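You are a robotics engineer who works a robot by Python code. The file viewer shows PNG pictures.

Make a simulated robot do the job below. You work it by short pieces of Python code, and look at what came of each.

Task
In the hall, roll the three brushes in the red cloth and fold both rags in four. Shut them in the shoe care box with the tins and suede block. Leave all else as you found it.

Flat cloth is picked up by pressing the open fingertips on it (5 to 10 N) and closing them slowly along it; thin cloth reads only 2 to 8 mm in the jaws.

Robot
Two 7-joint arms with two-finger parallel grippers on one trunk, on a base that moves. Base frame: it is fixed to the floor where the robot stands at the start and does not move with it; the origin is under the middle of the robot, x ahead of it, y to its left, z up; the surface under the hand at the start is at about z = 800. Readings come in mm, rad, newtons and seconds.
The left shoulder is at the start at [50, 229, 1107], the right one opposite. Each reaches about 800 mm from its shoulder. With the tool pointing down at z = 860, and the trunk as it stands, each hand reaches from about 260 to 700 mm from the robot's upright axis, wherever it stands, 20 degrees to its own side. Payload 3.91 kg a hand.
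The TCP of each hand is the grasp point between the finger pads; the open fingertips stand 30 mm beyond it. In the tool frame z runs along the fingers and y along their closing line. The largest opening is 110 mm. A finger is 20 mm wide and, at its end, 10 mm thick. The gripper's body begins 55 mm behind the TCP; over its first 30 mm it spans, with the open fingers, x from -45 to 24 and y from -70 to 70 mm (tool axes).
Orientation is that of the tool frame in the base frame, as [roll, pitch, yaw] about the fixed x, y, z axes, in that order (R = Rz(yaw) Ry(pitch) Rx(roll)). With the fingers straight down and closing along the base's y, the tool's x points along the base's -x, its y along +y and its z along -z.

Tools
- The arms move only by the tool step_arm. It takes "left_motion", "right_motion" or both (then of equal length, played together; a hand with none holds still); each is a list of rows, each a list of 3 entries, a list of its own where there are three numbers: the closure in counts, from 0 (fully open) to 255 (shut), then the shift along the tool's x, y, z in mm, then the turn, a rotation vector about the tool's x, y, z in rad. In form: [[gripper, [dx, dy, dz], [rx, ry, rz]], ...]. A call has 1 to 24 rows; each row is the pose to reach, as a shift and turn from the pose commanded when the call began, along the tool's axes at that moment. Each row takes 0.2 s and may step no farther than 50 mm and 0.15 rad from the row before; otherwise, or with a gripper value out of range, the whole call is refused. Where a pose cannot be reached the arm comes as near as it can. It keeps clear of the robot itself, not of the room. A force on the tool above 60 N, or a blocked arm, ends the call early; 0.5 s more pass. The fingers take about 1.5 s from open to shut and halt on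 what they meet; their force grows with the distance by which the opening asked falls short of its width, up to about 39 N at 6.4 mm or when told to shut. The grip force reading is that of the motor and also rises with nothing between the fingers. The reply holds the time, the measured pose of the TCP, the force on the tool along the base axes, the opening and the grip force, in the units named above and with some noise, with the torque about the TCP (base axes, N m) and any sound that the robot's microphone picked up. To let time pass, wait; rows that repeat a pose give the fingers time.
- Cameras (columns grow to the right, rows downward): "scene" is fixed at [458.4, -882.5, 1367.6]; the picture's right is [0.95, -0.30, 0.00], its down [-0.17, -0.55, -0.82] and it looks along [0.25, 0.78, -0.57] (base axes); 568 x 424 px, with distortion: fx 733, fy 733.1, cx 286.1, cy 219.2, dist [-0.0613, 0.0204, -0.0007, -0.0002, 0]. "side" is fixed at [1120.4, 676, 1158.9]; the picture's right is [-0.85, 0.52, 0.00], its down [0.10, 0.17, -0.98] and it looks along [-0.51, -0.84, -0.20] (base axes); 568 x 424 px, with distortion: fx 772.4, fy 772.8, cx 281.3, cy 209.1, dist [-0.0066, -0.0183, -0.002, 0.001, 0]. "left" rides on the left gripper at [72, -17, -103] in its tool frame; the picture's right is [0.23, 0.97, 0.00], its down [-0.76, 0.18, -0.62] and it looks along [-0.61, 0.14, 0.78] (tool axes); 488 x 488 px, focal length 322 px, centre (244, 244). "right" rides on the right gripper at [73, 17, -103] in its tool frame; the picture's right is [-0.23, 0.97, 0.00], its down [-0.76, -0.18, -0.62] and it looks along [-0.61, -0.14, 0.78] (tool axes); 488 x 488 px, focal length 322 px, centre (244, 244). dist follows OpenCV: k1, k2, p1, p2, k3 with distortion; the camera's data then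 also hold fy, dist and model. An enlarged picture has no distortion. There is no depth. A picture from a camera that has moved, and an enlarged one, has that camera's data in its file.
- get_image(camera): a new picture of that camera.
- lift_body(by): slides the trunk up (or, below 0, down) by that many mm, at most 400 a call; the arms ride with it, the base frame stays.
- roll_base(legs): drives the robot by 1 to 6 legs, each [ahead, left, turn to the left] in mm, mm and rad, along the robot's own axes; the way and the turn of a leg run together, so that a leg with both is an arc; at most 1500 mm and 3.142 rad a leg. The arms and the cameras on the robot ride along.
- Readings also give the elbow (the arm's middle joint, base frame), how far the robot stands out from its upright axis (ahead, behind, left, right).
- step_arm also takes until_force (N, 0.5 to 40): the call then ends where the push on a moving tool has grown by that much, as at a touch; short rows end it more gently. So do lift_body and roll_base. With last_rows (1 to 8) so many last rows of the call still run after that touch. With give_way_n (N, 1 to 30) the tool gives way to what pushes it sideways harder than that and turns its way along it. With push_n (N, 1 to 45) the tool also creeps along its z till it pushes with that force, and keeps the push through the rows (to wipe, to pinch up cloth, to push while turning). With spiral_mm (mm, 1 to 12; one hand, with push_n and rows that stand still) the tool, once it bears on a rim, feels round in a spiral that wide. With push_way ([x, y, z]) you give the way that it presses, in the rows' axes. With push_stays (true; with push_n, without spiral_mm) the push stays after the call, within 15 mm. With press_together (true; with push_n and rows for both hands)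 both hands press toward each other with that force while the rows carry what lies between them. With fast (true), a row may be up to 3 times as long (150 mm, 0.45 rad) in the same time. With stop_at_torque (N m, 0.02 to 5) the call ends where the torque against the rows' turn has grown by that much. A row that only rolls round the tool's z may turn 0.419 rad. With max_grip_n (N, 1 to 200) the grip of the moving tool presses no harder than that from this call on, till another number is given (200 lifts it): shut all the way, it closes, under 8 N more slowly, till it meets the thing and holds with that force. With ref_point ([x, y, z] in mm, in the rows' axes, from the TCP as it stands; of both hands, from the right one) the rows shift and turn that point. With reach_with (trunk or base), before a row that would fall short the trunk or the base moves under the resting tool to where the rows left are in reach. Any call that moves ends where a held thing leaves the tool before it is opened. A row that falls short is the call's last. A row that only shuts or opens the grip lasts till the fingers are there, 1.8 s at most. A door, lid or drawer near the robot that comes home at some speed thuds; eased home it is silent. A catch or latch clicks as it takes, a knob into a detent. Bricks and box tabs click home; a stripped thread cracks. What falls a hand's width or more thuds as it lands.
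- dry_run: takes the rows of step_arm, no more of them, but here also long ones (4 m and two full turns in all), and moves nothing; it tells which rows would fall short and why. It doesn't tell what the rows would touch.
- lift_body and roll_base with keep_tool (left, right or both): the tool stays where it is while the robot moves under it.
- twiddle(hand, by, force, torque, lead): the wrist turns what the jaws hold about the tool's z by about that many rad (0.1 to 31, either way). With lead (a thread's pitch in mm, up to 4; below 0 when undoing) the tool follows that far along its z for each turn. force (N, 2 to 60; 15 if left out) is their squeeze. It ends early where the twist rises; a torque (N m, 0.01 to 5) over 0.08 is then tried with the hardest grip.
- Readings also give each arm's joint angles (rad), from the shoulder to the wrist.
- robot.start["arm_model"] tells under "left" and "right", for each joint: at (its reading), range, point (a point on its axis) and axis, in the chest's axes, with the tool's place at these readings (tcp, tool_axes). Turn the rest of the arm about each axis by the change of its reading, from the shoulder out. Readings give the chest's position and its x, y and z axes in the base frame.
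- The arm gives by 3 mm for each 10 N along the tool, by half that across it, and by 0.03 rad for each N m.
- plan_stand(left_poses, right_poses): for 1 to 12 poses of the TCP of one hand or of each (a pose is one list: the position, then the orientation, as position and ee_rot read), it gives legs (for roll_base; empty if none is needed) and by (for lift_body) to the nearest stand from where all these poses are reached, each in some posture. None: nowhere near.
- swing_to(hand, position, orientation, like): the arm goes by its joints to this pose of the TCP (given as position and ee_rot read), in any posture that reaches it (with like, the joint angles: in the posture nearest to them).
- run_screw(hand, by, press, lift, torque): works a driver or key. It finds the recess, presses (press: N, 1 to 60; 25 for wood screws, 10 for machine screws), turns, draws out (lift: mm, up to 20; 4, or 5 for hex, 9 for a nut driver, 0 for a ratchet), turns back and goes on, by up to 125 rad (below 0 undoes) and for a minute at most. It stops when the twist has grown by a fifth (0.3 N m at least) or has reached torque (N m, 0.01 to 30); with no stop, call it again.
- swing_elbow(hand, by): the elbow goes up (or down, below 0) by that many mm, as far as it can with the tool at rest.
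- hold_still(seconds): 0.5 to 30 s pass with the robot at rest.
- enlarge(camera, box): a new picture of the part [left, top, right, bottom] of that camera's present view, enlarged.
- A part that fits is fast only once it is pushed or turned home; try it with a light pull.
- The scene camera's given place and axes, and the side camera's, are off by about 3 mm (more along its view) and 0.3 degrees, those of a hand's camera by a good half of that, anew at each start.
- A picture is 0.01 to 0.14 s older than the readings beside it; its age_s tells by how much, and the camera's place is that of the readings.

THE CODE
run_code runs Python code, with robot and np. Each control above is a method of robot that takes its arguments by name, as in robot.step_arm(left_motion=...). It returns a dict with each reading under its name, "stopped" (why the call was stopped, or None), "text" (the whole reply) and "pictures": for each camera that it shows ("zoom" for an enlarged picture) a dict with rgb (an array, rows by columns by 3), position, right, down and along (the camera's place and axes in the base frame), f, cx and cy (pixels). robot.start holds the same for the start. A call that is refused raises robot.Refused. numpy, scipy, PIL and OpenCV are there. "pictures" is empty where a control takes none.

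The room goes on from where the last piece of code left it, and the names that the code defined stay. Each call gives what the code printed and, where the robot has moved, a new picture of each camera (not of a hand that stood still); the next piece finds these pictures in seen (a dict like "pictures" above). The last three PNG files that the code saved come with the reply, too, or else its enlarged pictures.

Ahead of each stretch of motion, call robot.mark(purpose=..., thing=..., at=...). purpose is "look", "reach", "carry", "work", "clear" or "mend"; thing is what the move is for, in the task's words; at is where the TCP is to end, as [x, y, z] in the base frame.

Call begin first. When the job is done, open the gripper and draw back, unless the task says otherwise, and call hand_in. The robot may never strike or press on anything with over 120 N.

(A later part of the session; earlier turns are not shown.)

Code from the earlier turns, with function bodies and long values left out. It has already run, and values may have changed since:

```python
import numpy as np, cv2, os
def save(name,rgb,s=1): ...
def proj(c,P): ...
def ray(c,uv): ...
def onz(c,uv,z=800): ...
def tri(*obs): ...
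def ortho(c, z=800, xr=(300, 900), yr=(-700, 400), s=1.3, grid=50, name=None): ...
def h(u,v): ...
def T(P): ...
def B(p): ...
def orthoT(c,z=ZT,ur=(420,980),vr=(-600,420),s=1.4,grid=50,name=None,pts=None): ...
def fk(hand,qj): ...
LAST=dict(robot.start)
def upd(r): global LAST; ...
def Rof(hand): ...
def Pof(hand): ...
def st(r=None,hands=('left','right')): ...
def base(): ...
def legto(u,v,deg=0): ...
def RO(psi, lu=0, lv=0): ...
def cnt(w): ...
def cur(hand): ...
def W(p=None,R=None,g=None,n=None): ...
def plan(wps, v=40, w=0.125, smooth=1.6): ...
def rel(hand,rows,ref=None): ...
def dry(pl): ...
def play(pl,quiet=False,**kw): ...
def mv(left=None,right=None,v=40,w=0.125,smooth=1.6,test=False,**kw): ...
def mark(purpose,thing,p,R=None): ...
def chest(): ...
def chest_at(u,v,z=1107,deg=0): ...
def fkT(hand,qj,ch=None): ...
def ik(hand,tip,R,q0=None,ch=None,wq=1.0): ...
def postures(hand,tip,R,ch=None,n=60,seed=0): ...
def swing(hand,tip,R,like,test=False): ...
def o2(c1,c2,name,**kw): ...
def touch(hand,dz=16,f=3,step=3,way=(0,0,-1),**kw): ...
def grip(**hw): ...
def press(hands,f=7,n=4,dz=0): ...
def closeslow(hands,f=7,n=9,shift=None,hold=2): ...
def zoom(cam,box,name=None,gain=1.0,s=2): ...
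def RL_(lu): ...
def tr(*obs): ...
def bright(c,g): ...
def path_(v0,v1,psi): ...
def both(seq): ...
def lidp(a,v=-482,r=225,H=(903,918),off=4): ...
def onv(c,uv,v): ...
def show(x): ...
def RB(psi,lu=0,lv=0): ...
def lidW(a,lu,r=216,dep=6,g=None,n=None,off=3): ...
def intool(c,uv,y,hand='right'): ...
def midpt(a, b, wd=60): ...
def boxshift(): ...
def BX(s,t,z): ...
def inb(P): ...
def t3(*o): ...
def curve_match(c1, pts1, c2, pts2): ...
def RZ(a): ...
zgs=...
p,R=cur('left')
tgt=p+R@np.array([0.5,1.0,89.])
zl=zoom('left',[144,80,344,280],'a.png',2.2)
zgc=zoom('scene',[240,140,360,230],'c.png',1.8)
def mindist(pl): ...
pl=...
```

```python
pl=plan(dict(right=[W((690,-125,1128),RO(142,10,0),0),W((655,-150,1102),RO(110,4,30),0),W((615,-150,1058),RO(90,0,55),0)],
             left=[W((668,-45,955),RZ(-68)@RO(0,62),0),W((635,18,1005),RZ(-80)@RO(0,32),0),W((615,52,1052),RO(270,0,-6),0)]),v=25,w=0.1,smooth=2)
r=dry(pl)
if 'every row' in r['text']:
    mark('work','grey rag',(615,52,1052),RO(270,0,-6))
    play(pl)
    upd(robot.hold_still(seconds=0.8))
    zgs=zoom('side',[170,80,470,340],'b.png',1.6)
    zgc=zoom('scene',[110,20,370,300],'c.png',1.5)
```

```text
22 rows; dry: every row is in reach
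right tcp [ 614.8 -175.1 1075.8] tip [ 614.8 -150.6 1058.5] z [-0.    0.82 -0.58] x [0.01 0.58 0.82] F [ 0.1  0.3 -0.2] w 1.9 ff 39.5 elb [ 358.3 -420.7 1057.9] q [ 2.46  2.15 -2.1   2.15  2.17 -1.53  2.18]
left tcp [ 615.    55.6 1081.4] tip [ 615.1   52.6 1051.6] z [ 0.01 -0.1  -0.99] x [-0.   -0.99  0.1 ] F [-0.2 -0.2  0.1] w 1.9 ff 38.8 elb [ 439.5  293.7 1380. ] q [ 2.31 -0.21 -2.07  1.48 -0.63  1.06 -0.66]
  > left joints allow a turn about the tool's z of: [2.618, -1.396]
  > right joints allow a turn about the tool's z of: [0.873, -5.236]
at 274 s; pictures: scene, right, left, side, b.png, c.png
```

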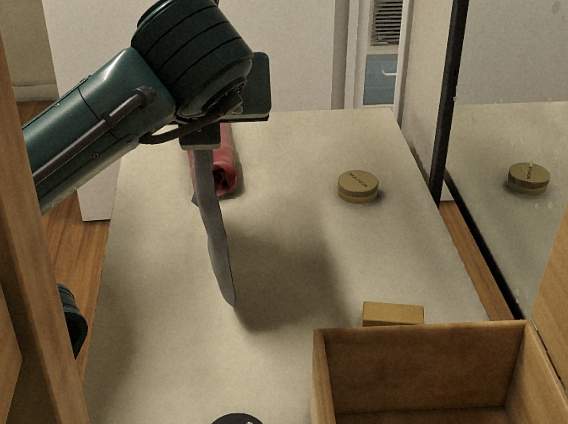

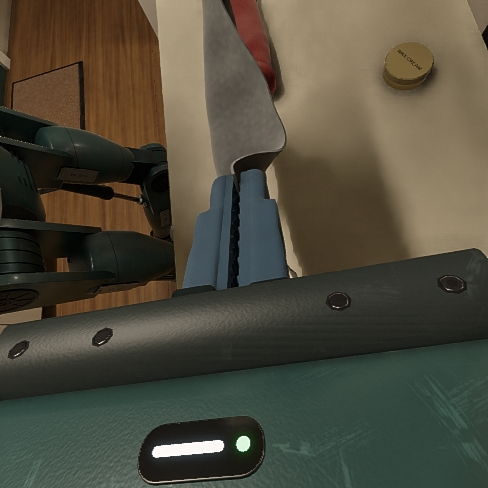

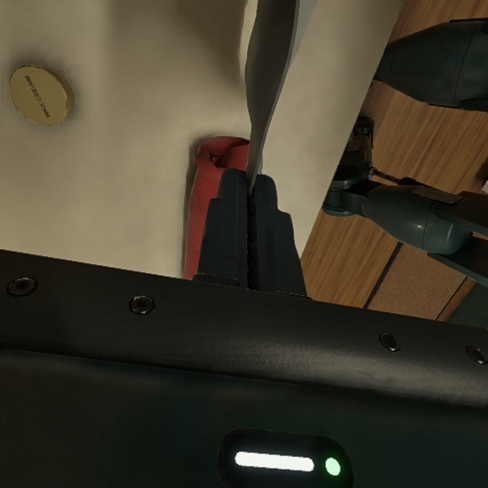

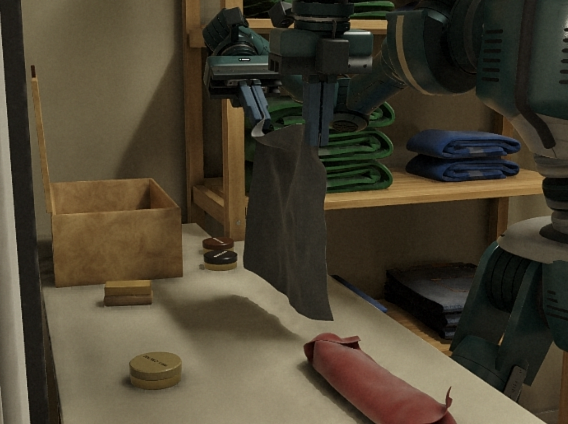

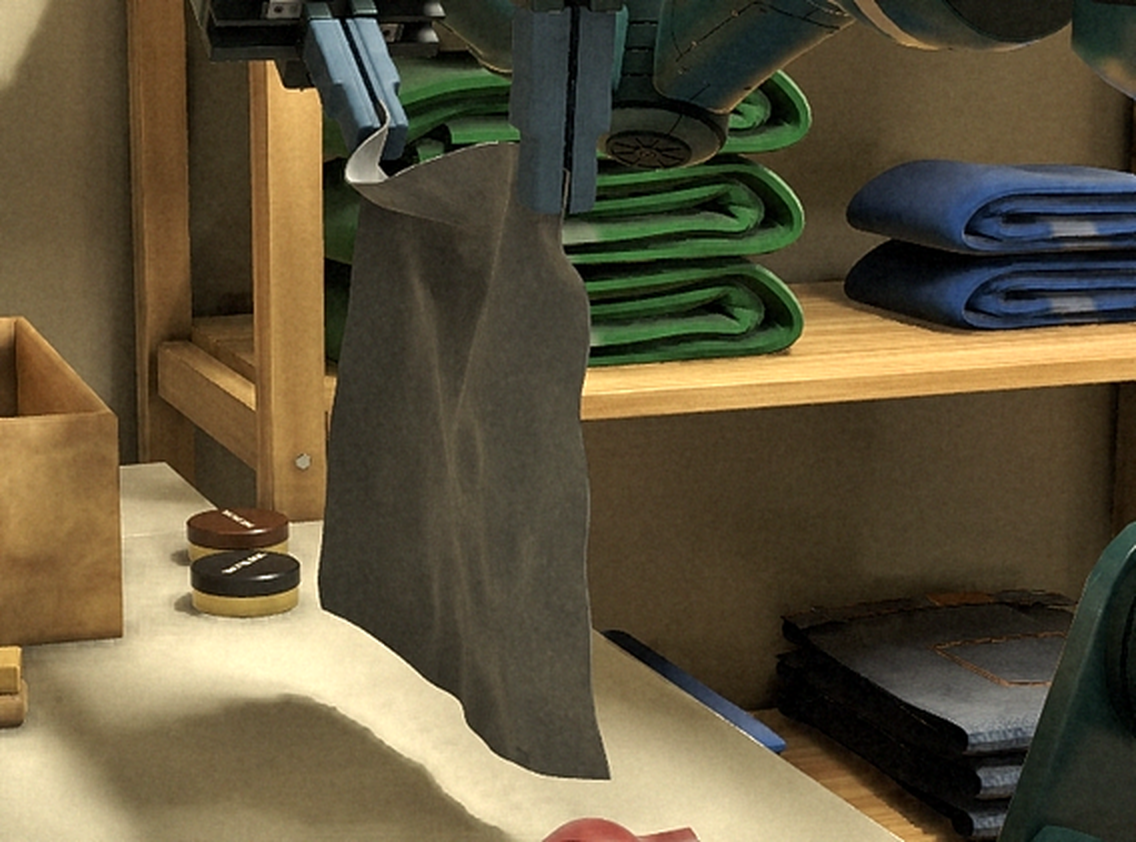

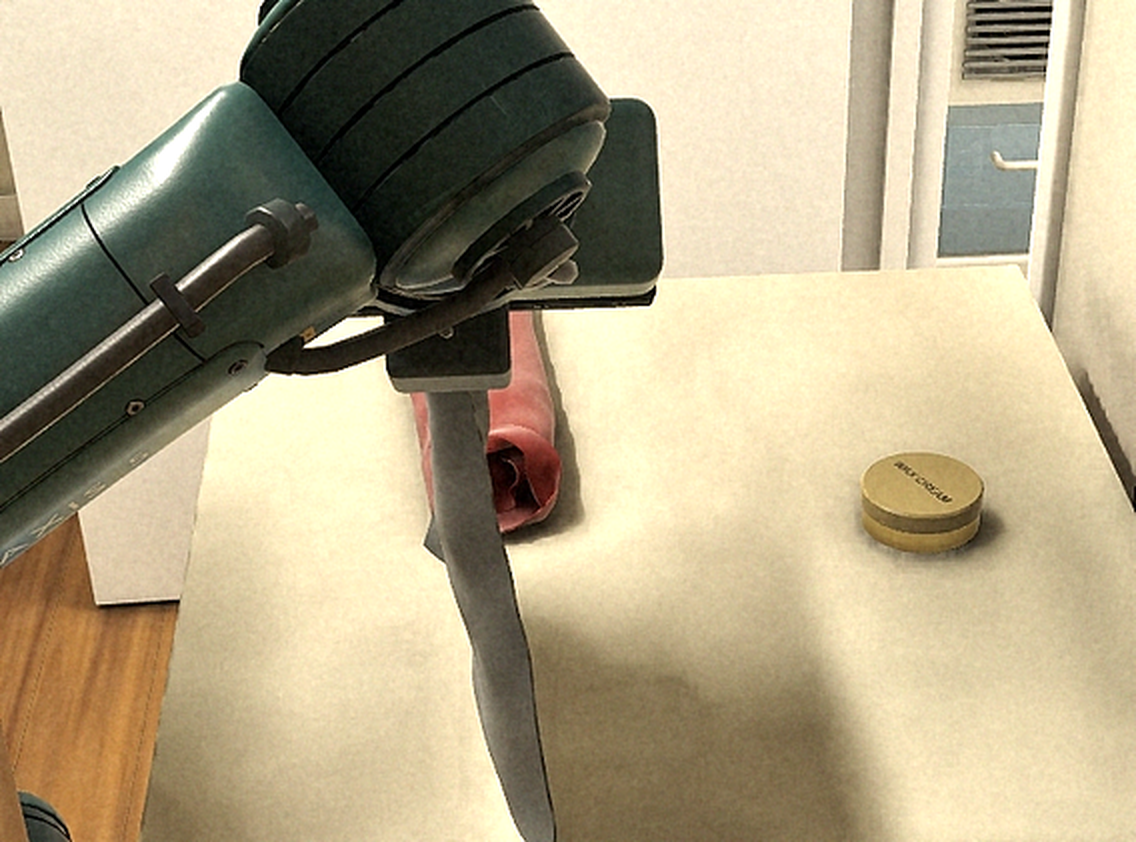

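```python
print('left bottom',t3((zgs,h(610,778)),(zgc,h(424,545))))
print('right bottom',t3((zgs,h(322,607)),(seen['scene'],(235,305))))
zh=zoom('right',[150,0,350,200],'a.png',1.8)
zs_=zoom('side',[235,100,345,182],'b.png',2.0)
```

```text
left bottom (array([587.1,  47.1, 831.8]), array([0.3, 0.3]))
right bottom (array([ 635.3, -179. ,  844.9]), array([0.6, 0.6]))
at 274 s; pictures: a.png, b.png
```

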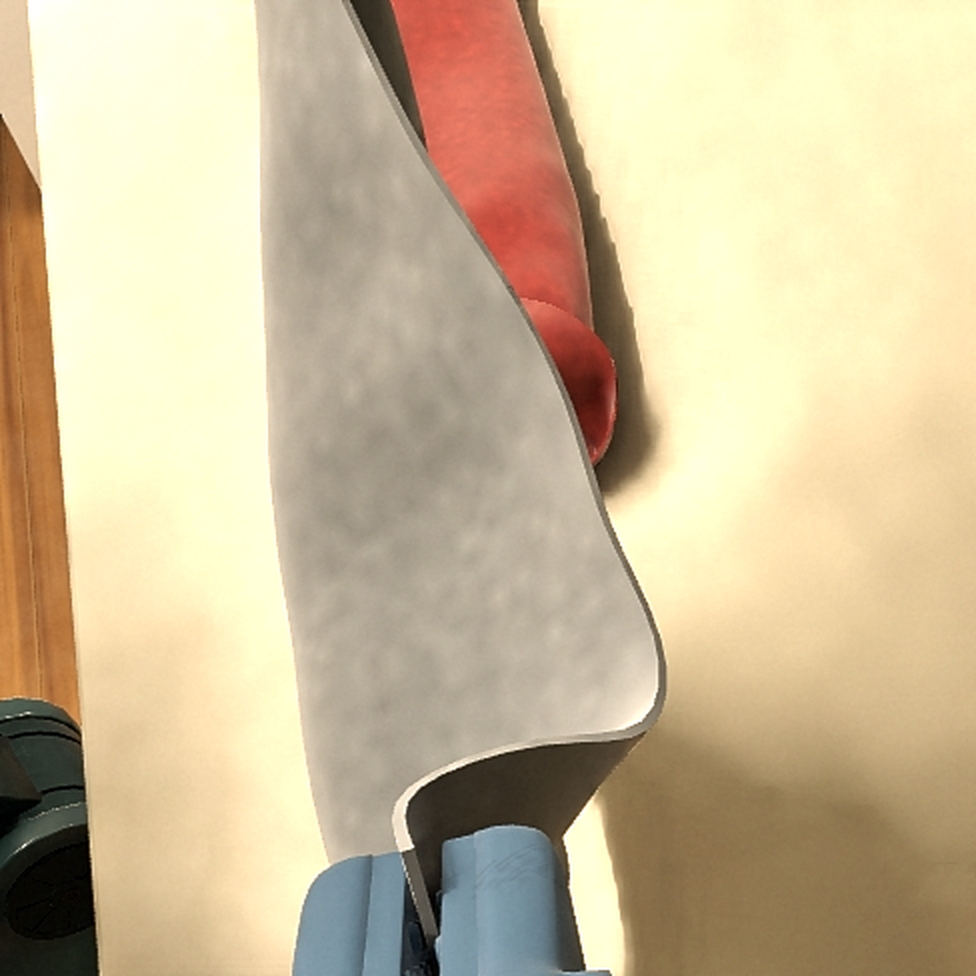

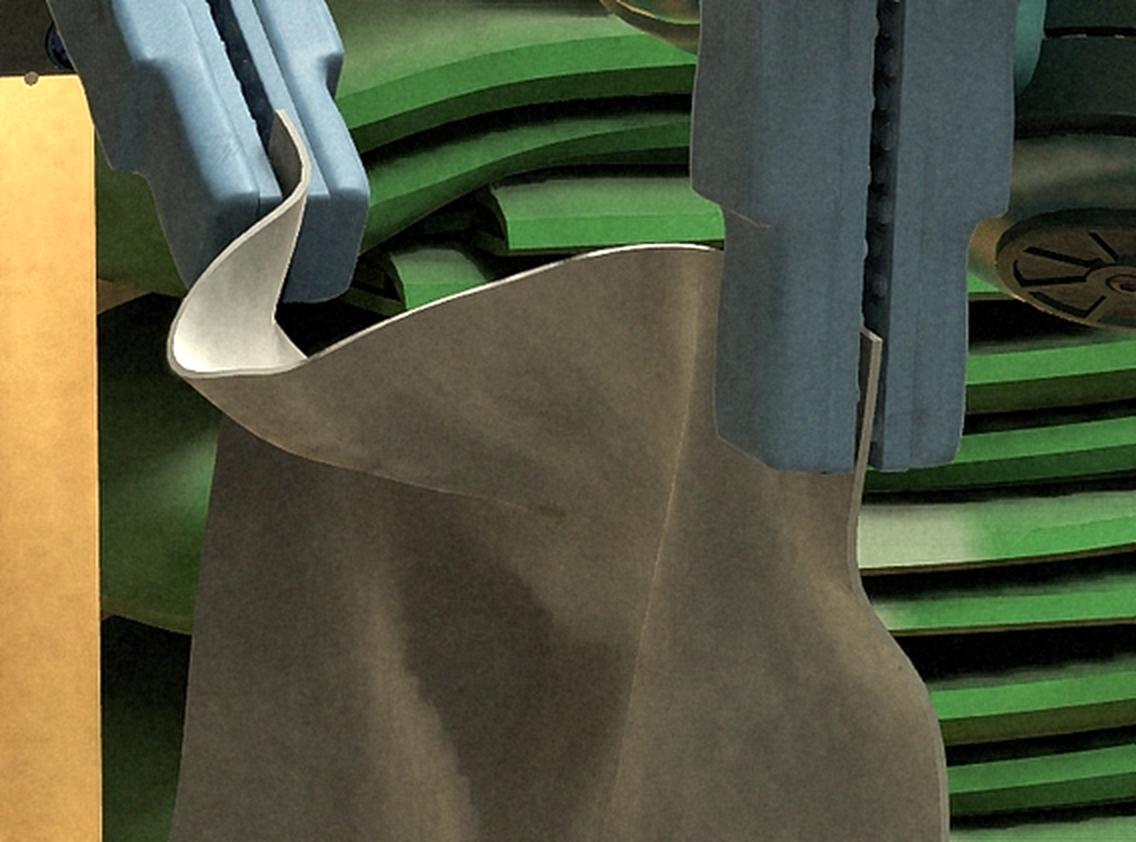

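```python
vL,vR=52,-161
def two(seq,dzR=-2):
    return dict(left=[W((u_,vL,z_),RO(270,lu,-6),g) for u_,z_,lu,g in seq],right=[W((u_,vR,z_+dzR),RO(90,lu*0.8,52),g) for u_,z_,lu,g in seq])
s1=[(545,1040,0,0),(545,1010,0,0),(585,958,-4,0),(655,908,-6,0),(730,872,-6,0)]
s2=[(705,892,0,0),(667,905,10,0),(625,893,22,0),(590,865,34,0),(562,822,45,0)]
pl=plan(two(s1+s2),v=30,w=0.1,smooth=1.2); mindist(pl); dry(pl)
```

```text
0 gap 148 sep 205 l [ 604.   52. 1049.] 0.0 [ 2.3 -0.2 -2.1  1.5 -0.6  1.  -0.6] [ 435.  295. 1385.] r [ 603. -152. 1055.] 0.0 [ 2.4  2.2 -2.1  2.2  2.2 -1.6  2.2] [ 347. -418. 1052.]
2 gap 150 sep 212 l [ 552.   52. 1038.] 0.0 [ 2.4 -0.2 -2.   1.7 -0.6  0.9 -0.5] [ 417.  299. 1405.] r [ 552. -160. 1036.] 0.0 [ 2.4  2.4 -2.   2.3  2.1 -1.6  2.2] [ 294. -400. 1030.]
4 gap 150 sep 213 l [560.  52. 990.] 0.0 [ 2.3 -0.2 -2.1  1.7 -0.7  0.8 -0.5] [ 440.  289. 1379.] r [ 560. -161.  988.] 0.0 [ 2.4  2.4 -2.1  2.3  2.  -1.6  2. ] [ 288. -395. 1024.]
6 gap 150 sep 213 l [599.  52. 948.] 0.0 [ 2.1 -0.3 -2.2  1.5 -0.7  0.9 -0.6] [ 472.  281. 1331.] r [ 599. -161.  946.] 0.0 [ 2.4  2.3 -2.3  2.1  2.  -1.5  1.9] [ 325. -403. 1026.]
8 gap 150 sep 213 l [646.  52. 914.] 0.0 [ 2.  -0.4 -2.3  1.2 -0.7  1.  -0.8] [ 493.  269. 1279.] r [ 646. -161.  912.] 0.0 [ 2.4  2.  -2.5  1.9  2.1 -1.3  1.7] [ 383. -432. 1092.]
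10 gap 150 sep 213 l [698.  52. 887.] 0.0 [ 1.6 -0.4 -2.1  0.8 -1.   1.2 -0.8] [ 507.  265. 1196.] r [ 698. -161.  885.] 0.0 [ 2.   1.6 -2.5  1.6  2.6 -1.   1.3] [ 475. -422. 1176.]
12 gap 150 sep 213 l [713.  52. 885.] 0.0 [ 1.7 -0.4 -2.1  0.8 -1.   1.2 -0.8] [ 507.  265. 1197.] r [ 713. -161.  883.] 0.0 [ 2.   1.5 -2.5  1.6  2.7 -1.   1.3] [ 479. -421. 1178.]
14 gap 149 sep 213 l [670.  52. 903.] 0.0 [ 1.9 -0.3 -2.1  1.4 -1.2  0.9 -0.4] [ 498.  299. 1264.] r [ 670. -161.  901.] 0.0 [ 1.9  1.9 -2.3  1.9  2.3 -0.8  1.5] [ 388. -444. 1150.]
16 gap 145 sep 213 l [631.  52. 894.] 0.0 [ 2.  -0.3 -2.2  1.7 -1.7  0.7  0.2] [ 490.  297. 1290.] r [ 631. -161.  892.] 0.0 [ 1.8  2.1 -2.3  2.1  2.2 -0.7  1.5] [ 320. -444. 1144.]
18 gap 138 sep 213 l [597.  52. 870.] 0.0 [ 1.9 -0.3 -2.2  1.9 -2.2  1.   0.7] [ 499.  292. 1261.] r [ 597. -161.  868.] 0.0 [ 1.8  2.3 -2.4  2.2  2.1 -0.5  1.4] [ 262. -430. 1132.]
20 gap 129 sep 213 l [568.  52. 831.] 0.0 [ 1.7 -0.4 -2.3  2.  -2.6  1.3  0.9] [ 507.  267. 1200.] r [ 568. -161.  829.] 23.2 [ 1.6  2.2 -2.5  2.2  2.8 -0.2  0.6] [ 265. -435. 1165.]
22 rows; dry: right hand would fall short: row 21, 22 (row 21: joint 3 at its end (1 is at the shoulder); short by 25.0 mm and 0.07 rad; another posture of the arm reaches the last pose; with reach_with the robot looks for a place from which the rows are in reach)
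at 274 s; pictures: scene, side
```

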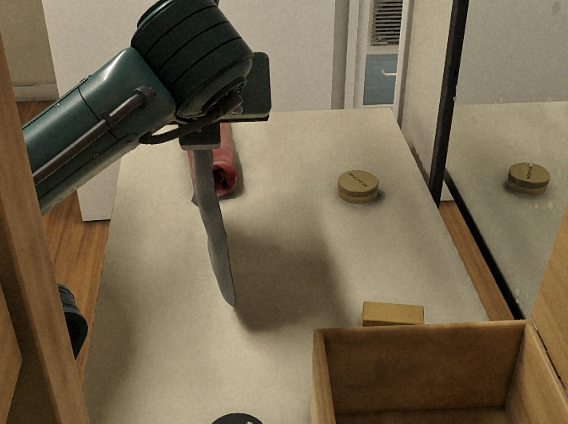

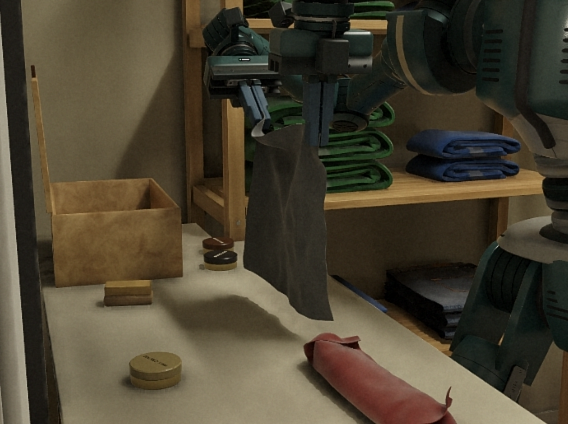

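```python
def two(seq,dzR=-2,dR=(0,0),dL=(0,0)):
    return dict(left=[W((u_+dL[0],vL+dL[1],z_),RO(270,lu,-6),g) for u_,z_,lu,lv,g in seq],right=[W((u_+dR[0],vR+dR[1],z_+dzR),RO(90,lu*0.75,lv),g) for u_,z_,lu,lv,g in seq])
s1=[(552,1040,0,52,0),(550,1012,0,50,0),(592,960,-4,47,0),(662,912,-6,43,0),(738,880,-6,41,0)]
s2=[(712,895,0,42,0),(677,906,10,43,0),(635,894,22,43,0),(600,865,34,42,0),(572,822,45,40,0)]
r=dry(plan(two(s1+s2),v=30,w=0.1,smooth=1.2))
if 'every row' in r['text']:
    mark('work','grey rag',(738,52,880))
    mv(**two(s1),v=20,w=0.1,smooth=1.4)
    zgs=zoom('side',[150,220,390,400],'b.png',1.5)
    orthoT(bright(seen['scene'],1.3),802,(470,800),(-260,140),2.5,20,'c.png') if False else None
    zgc=zoom('scene',[110,170,370,370],'c.png',1.3)
```

```text
22 rows; dry: left hand would fall short: row 12 (row 12: joint 2 at its end (1 is at the shoulder); short by 7.0 mm and 0.0 rad; another posture of the arm reaches the last pose; with reach_with the robot looks for a place from which the rows are in reach)
at 274 s; pictures: scene, side
```

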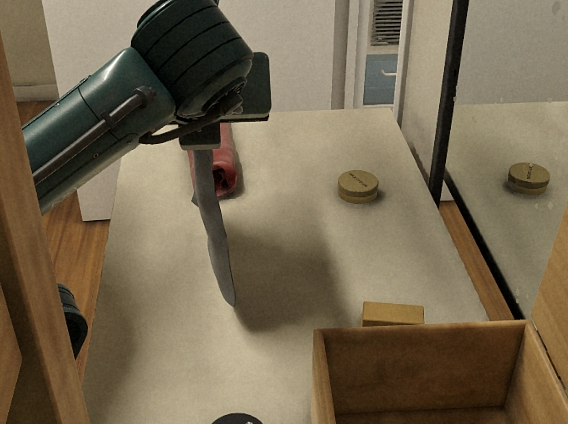

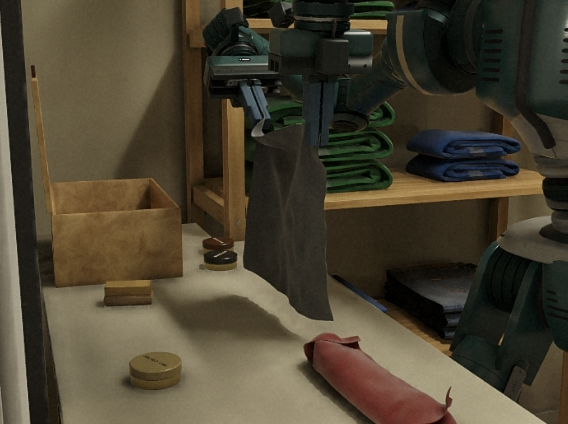

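```python
def two(seq,dzR=-2,dR=(0,0),dL=(0,0)):
    return dict(left=[W((u_+dL[0],vL+dL[1],z_),RO(270,lu,-12),g) for u_,z_,lu,lv,g in seq],right=[W((u_+dR[0],vR+dR[1],z_+dzR),RO(90,lu*0.75,lv),g) for u_,z_,lu,lv,g in seq])
s1=[(552,1040,0,52,0),(550,1012,0,50,0),(592,960,0,47,0),(662,912,0,43,0),(738,880,2,41,0)]
s2=[(712,895,5,42,0),(677,906,12,43,0),(635,894,22,43,0),(600,865,34,42,0),(572,822,45,40,0)]
r=dry(plan(two(s1+s2),v=30,w=0.1,smooth=1.2)); r1=dry(plan(two(s1),v=20,w=0.1,smooth=1.4))
if 'every row' in r['text'] and 'every row' in r1['text']:
    mark('work','grey rag',(738,52,880))
    mv(**two(s1),v=20,w=0.1,smooth=1.4)
    zgs=zoom('side',[150,220,390,400],'b.png',1.5)
    zgc=zoom('scene',[110,170,370,370],'c.png',1.3)
```

```text
21 rows; dry: every row is in reach
18 rows; dry: every row is in reach
left tcp [736.3  58.4 909.5] tip [737.2  52.  880.2] z [ 0.03 -0.21 -0.98] x [ 0.   -0.98  0.21] F [ 0.4 -0.4 -0.1] w 1.9 ff 38.8 elb [ 508.3  278.9 1187.1] q [ 1.62 -0.34 -2.06  0.83 -1.03  1.07 -0.88]
right tcp [ 737.6 -178.7  900.3] tip [ 738.4 -158.9  877.8] z [ 0.03  0.66 -0.75] x [-0.    0.75  0.66] F [0.2 0.  0. ] w 1.9 ff 39.1 elb [ 491.  -415.  1183.9] q [ 2.05  1.5  -2.54  1.67  2.4  -0.85  1.58]
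  > left joints allow a turn about the tool's z of: [2.094, -3.84]
  > right joints allow a turn about the tool's z of: [1.396, -4.538]
at 278 s; pictures: scene, right, left, side, b.png, c.png
```

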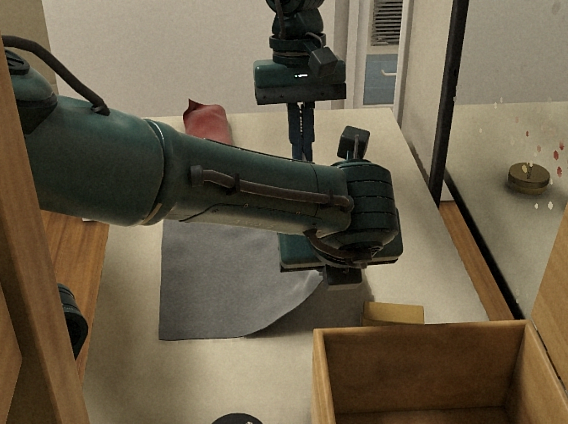

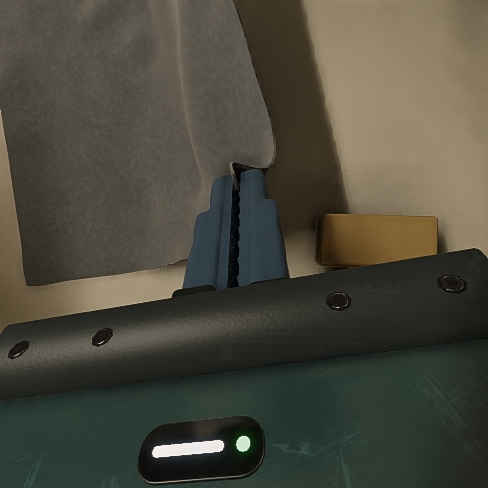

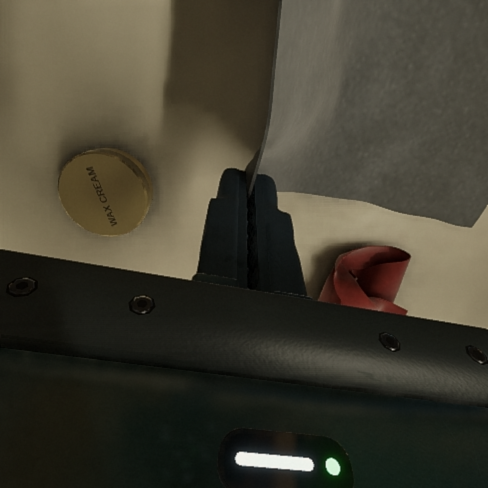

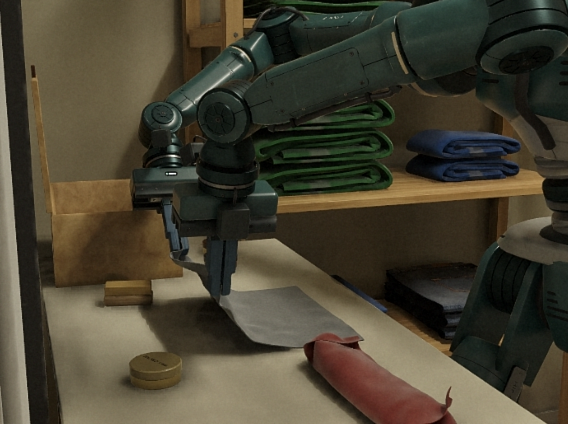

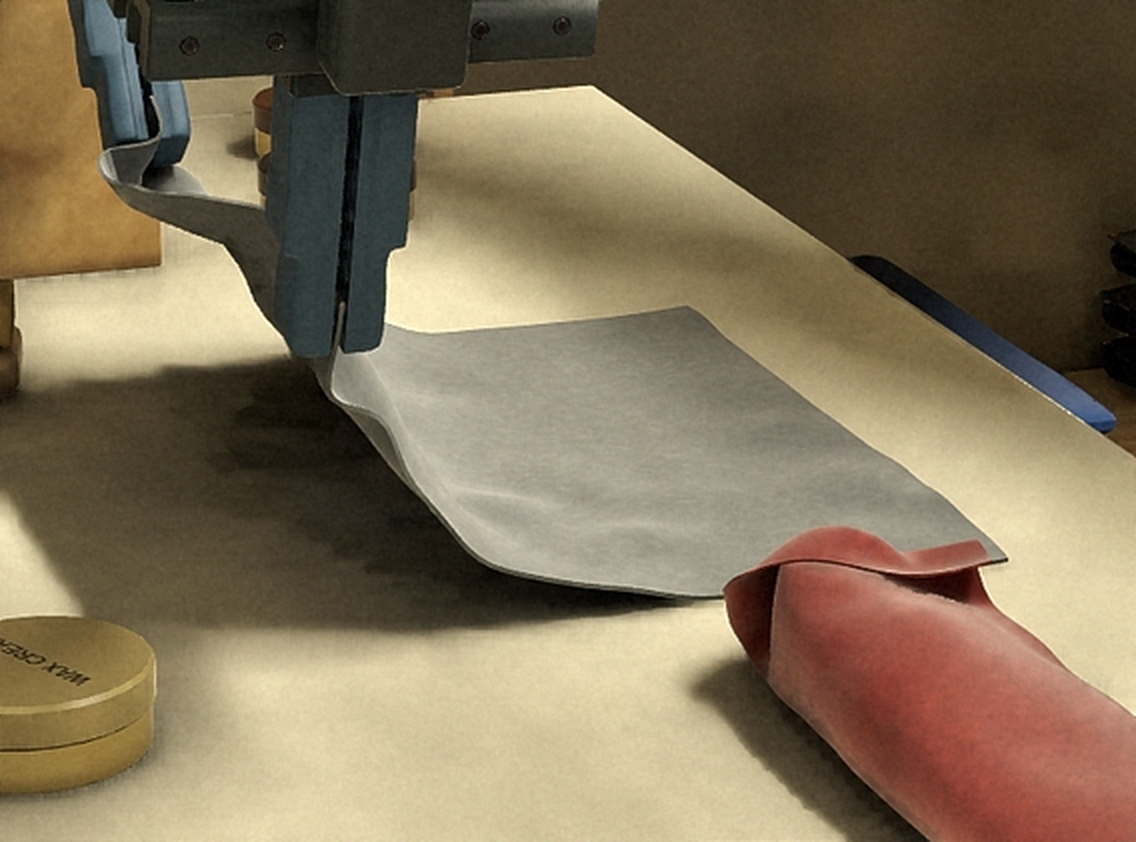

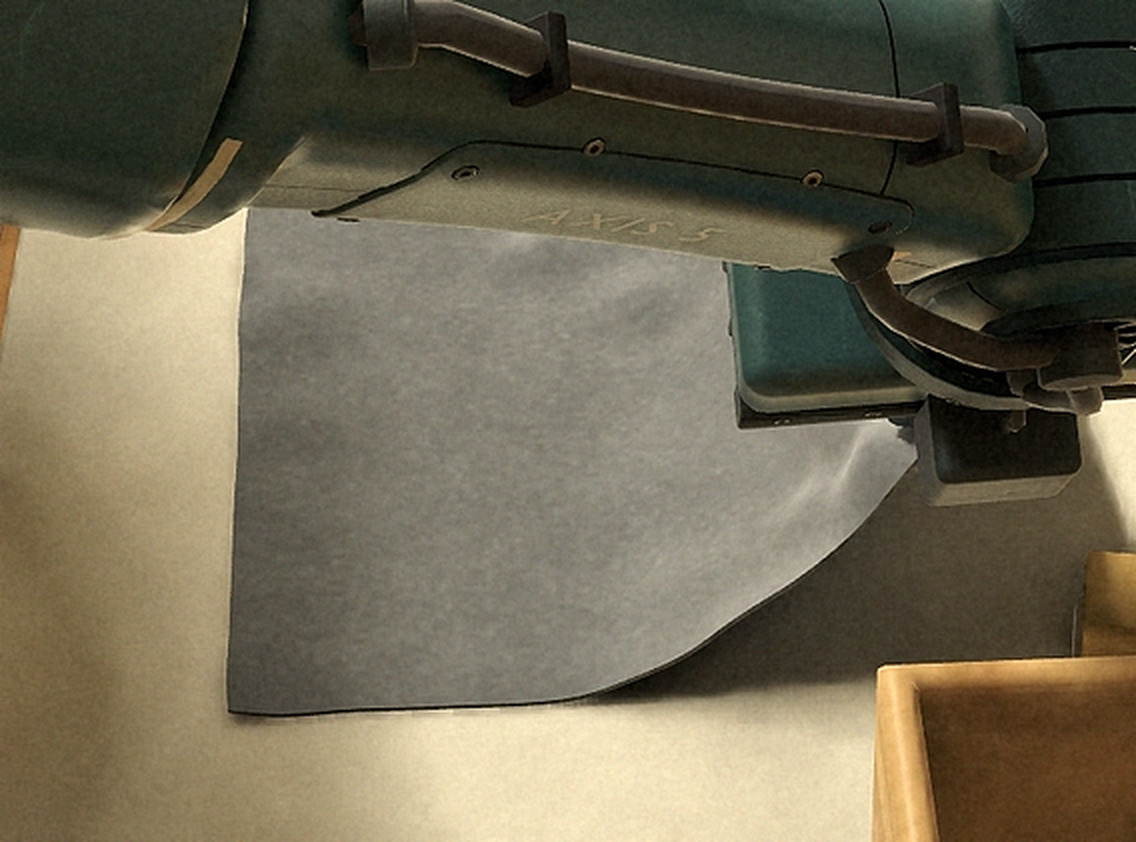

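```python
cl=T(onz(seen['left'],(471,227),802)); cr=T(onz(seen['right'],(25,286),802))
print(cl,T(onz(zgs,h(1008,560),802)),cr,T(onz(zgc,h(229,712),802)),T(onz(zgs,h(688,306),802)))
```

```text
[553.   63.7 802. ] [545.   51.3 802. ] [ 553.3 -177.   802. ] [ 551.1 -179.1  802. ] [ 544.6 -198.6  802. ]
at 278 s; pictures: none, as the robot has not moved
```

```python
s2=[(710,895,5,42,0),(673,908,12,43,0),(630,896,22,43,0),(594,864,34,42,0),(565,820,44,38,0)]
pl=plan(two(s2,dR=(0,-1),dL=(1,0)),v=18,w=0.08,smooth=1.3)
r=dry(pl)
if 'every row' in r['text']:
    mark('work','grey rag',(566,52,820),RO(270,44,-12))
    play(pl)
    zgs=zoom('side',[190,240,400,397],'b.png',1.5)
    zl=zoom('left',[94,20,394,320],'a.png',1.6)
    zh=zoom('right',[94,20,394,320],'c.png',1.6)
```

```text
15 rows; dry: every row is in reach
left tcp [545.3  56.  840.8] tip [566.2  51.5 819.8] z [ 0.7  -0.15 -0.7 ] x [-0.   -0.98  0.21] F [ 0.3 -0.5  0.2] w 1.9 ff 39.3 elb [ 502.7  323.6 1132.1] q [ 1.43 -0.19 -2.26  1.98 -2.8   1.35  0.82]
right tcp [ 548.7 -178.6  837.8] tip [ 565.1 -163.2  817.9] z [ 0.55  0.51 -0.66] x [-0.    0.79  0.61] F [0.4 0.5 0.2] w 1.9 ff 39.5 elb [ 402.7 -443.  1211. ] q [ 0.94  1.81 -2.24  2.33  1.88  0.46  1.58]
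  > left joints allow a turn about the tool's z of: [4.014, -2.269]
  > right joints allow a turn about the tool's z of: [1.571, -4.538]
at 283 s; pictures: scene, right, left, side, b.png, a.png, c.png
```

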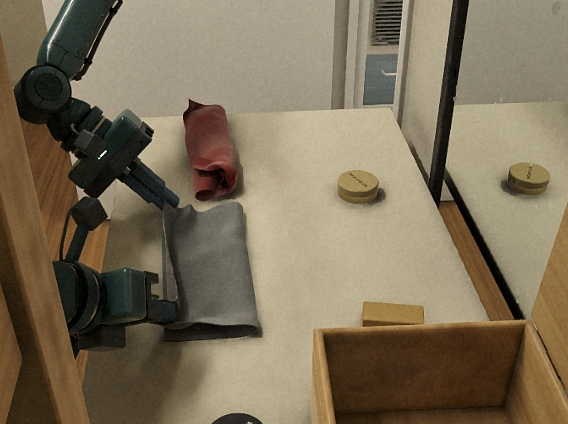

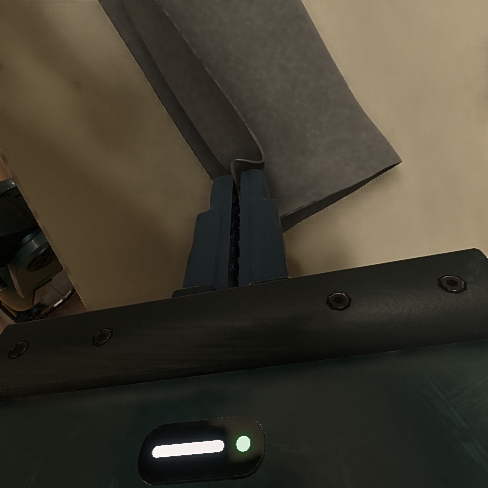

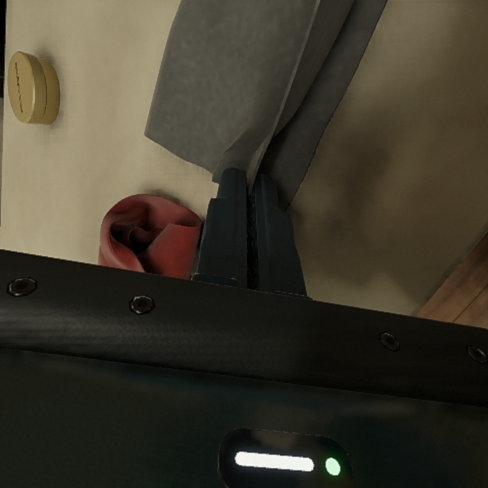

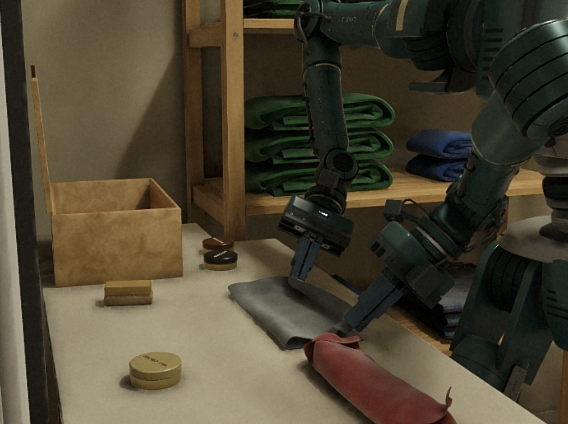

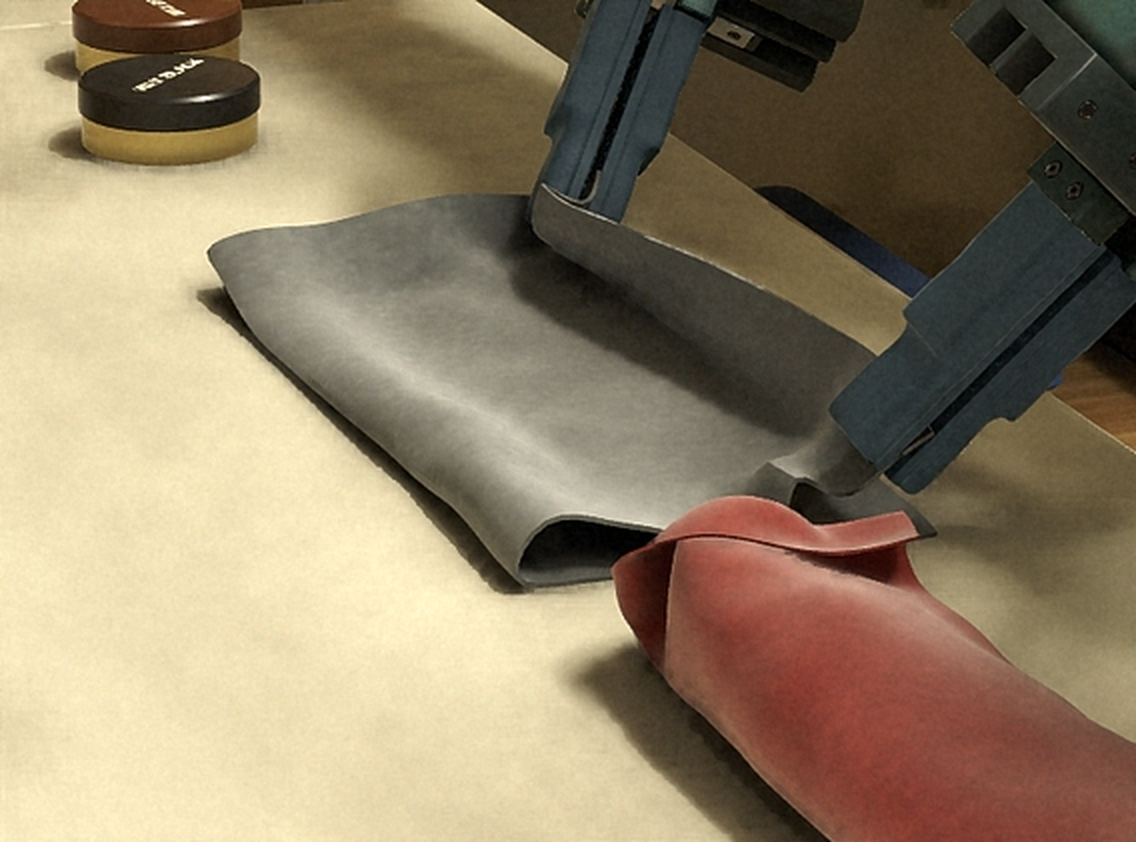

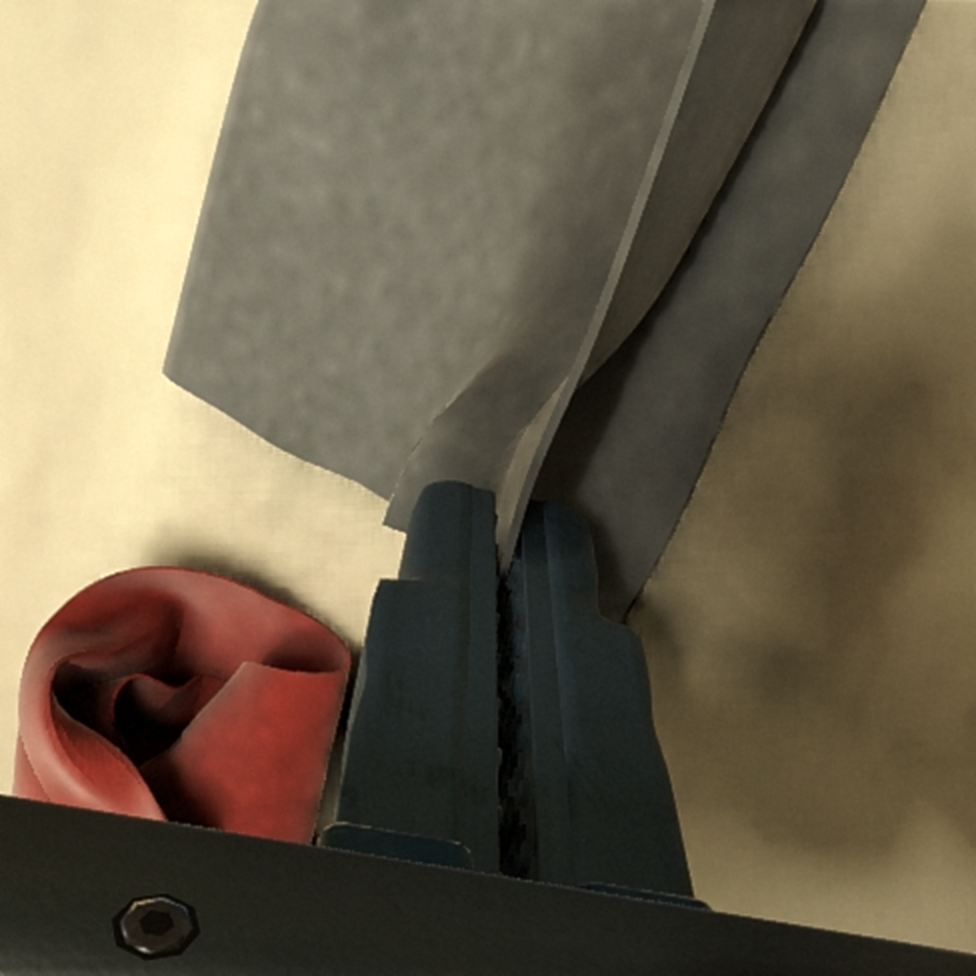

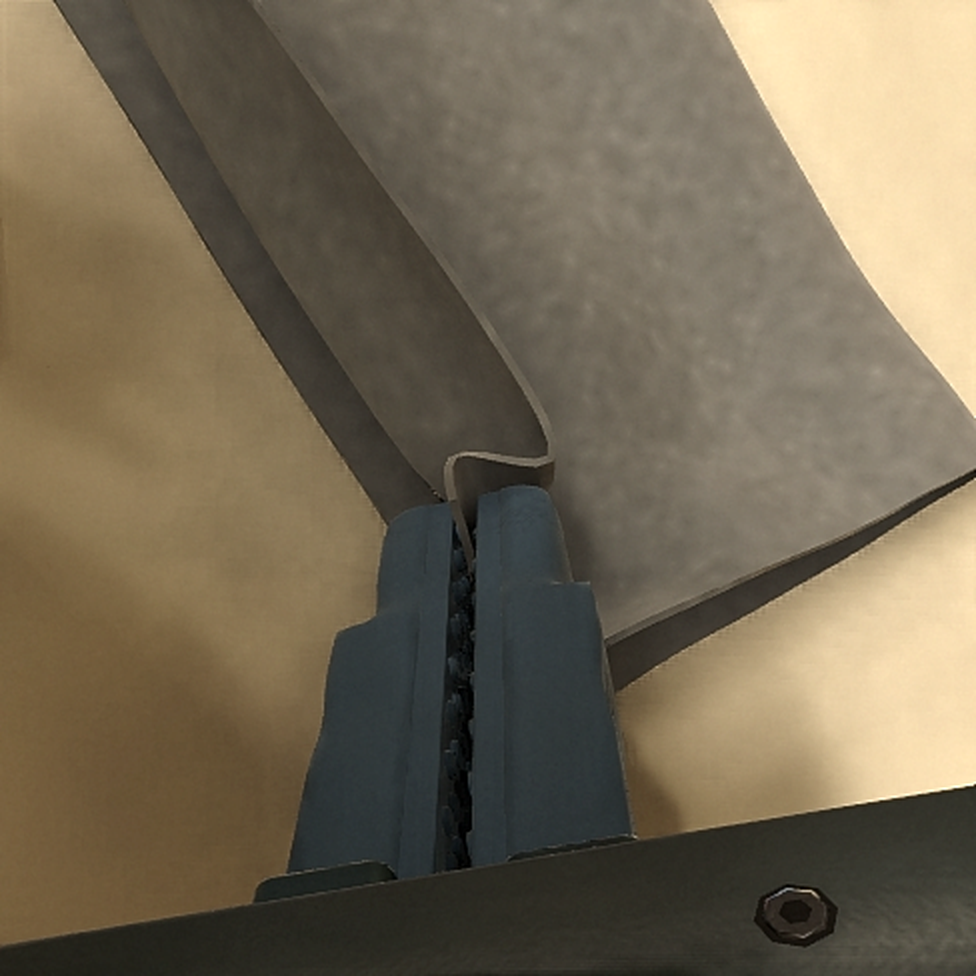

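```python
pL,RLn=cur('left'); pR,RRn=cur('right')
pl1=plan(dict(left=[W(pL+[-11,1,-3],RLn,0)],right=[W(pR+[-11,-2,-1],RO(90,33,42),0)]),v=8,smooth=0.6)
ex=dict(left=[W(pL+[-32,3,0],RLn,16),W(pL+[-40,25,50],RO(270,36,-10),24)],right=[W(pR+[-30,-8,2],RO(90,30,42),16),W(pR+[-25,-35,55],RO(95,20,36),24)])
r=dry(plan(dict(left=[W(pL+[-11,1,-3],RLn,0)]+ex['left'],right=[W(pR+[-11,-2,-1],RO(90,33,42),0)]+ex['right']),v=10))
if 'every row' in r['text']:
    play(pl1)
    mark('clear','grey rag',pL+[-40,25,50],RO(270,36,-10))
    grip(left=16,right=16)
    mv(**ex,v=16,smooth=1.0)
    zgs=zoom('side',[190,240,400,397],'b.png',1.5)
    orthoT(bright(seen['scene'],1.3),803,(470,800),(-260,140),2.5,20,'c.png') if False else None
    zgc=zoom('scene',[110,180,310,360],'c.png',1.3)
```

```text
12 rows; dry: every row is in reach
left tcp [534.3  56.8 837.1] tip [555.2  52.3 816.1] z [ 0.7  -0.15 -0.7 ] x [-0.   -0.98  0.21] F [ 0.5 -0.7  0.2] w 1.9 ff 39.1 elb [ 502.   322.5 1126.9] q [ 1.42 -0.2  -2.27  2.   -2.82  1.38  0.84]
right tcp [ 538.1 -181.3  835.8] tip [ 554.3 -164.4  817. ] z [ 0.54  0.56 -0.63] x [0.   0.74 0.67] F [0.3 0.4 0.2] w 1.9 ff 39.1 elb [ 409.6 -441.4 1211.9] q [ 0.83  1.8  -2.19  2.3   1.64  0.52  1.84]
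  > left joints allow a turn about the tool's z of: [4.014, -2.269]
  > right joints allow a turn about the tool's z of: [1.047, -4.712]
left tcp [534.4  57.1 837.3] tip [555.3  52.5 816.3] z [ 0.7  -0.15 -0.7 ] x [-0.   -0.98  0.21] F [ 0.3 -0.4  0.1] w 15.8 ff 0.1 elb [ 502.   322.5 1126.9] q [ 1.42 -0.2  -2.27  2.   -2.82  1.38  0.83]
right tcp [ 538.  -181.2  835.9] tip [ 554.3 -164.3  817.1] z [ 0.54  0.56 -0.63] x [0.   0.74 0.67] F [ 0.5  0.  -0.1] w 15.8 ff 0.0 elb [ 409.6 -441.4 1211.9] q [ 0.83  1.8  -2.19  2.3   1.64  0.52  1.84]
  > left joints allow a turn about the tool's z of: [4.014, -2.269]
  > right joints allow a turn about the tool's z of: [1.047, -4.712]
left tcp [508.9  80.7 894.5] tip [526.5  76.5 870.6] z [ 0.59 -0.14 -0.8 ] x [ 0.   -0.99  0.17] F [ 0.1 -0.7  0. ] w 22.8 ff 0.0 elb [ 501.7  357.2 1177.1] q [ 1.58 -0.08 -2.11  2.22 -2.56  1.36  0.73]
right tcp [ 529.5 -216.   895.3] tip [ 539.9 -199.4  872.6] z [ 0.35  0.56 -0.76] x [-0.09  0.82  0.56] F [ 0.1  0.3 -0.2] w 22.8 ff 0.1 elb [ 392.9 -415.4 1315.9] q [ 0.38  2.11 -1.63  2.4   0.99  0.27  2.53]
  > left joints allow a turn about the tool's z of: [1.396, -2.793]
  > right joints allow a turn about the tool's z of: [0.698, -6.283]
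at 287 s; pictures: scene, right, left, side, b.png, c.png
```

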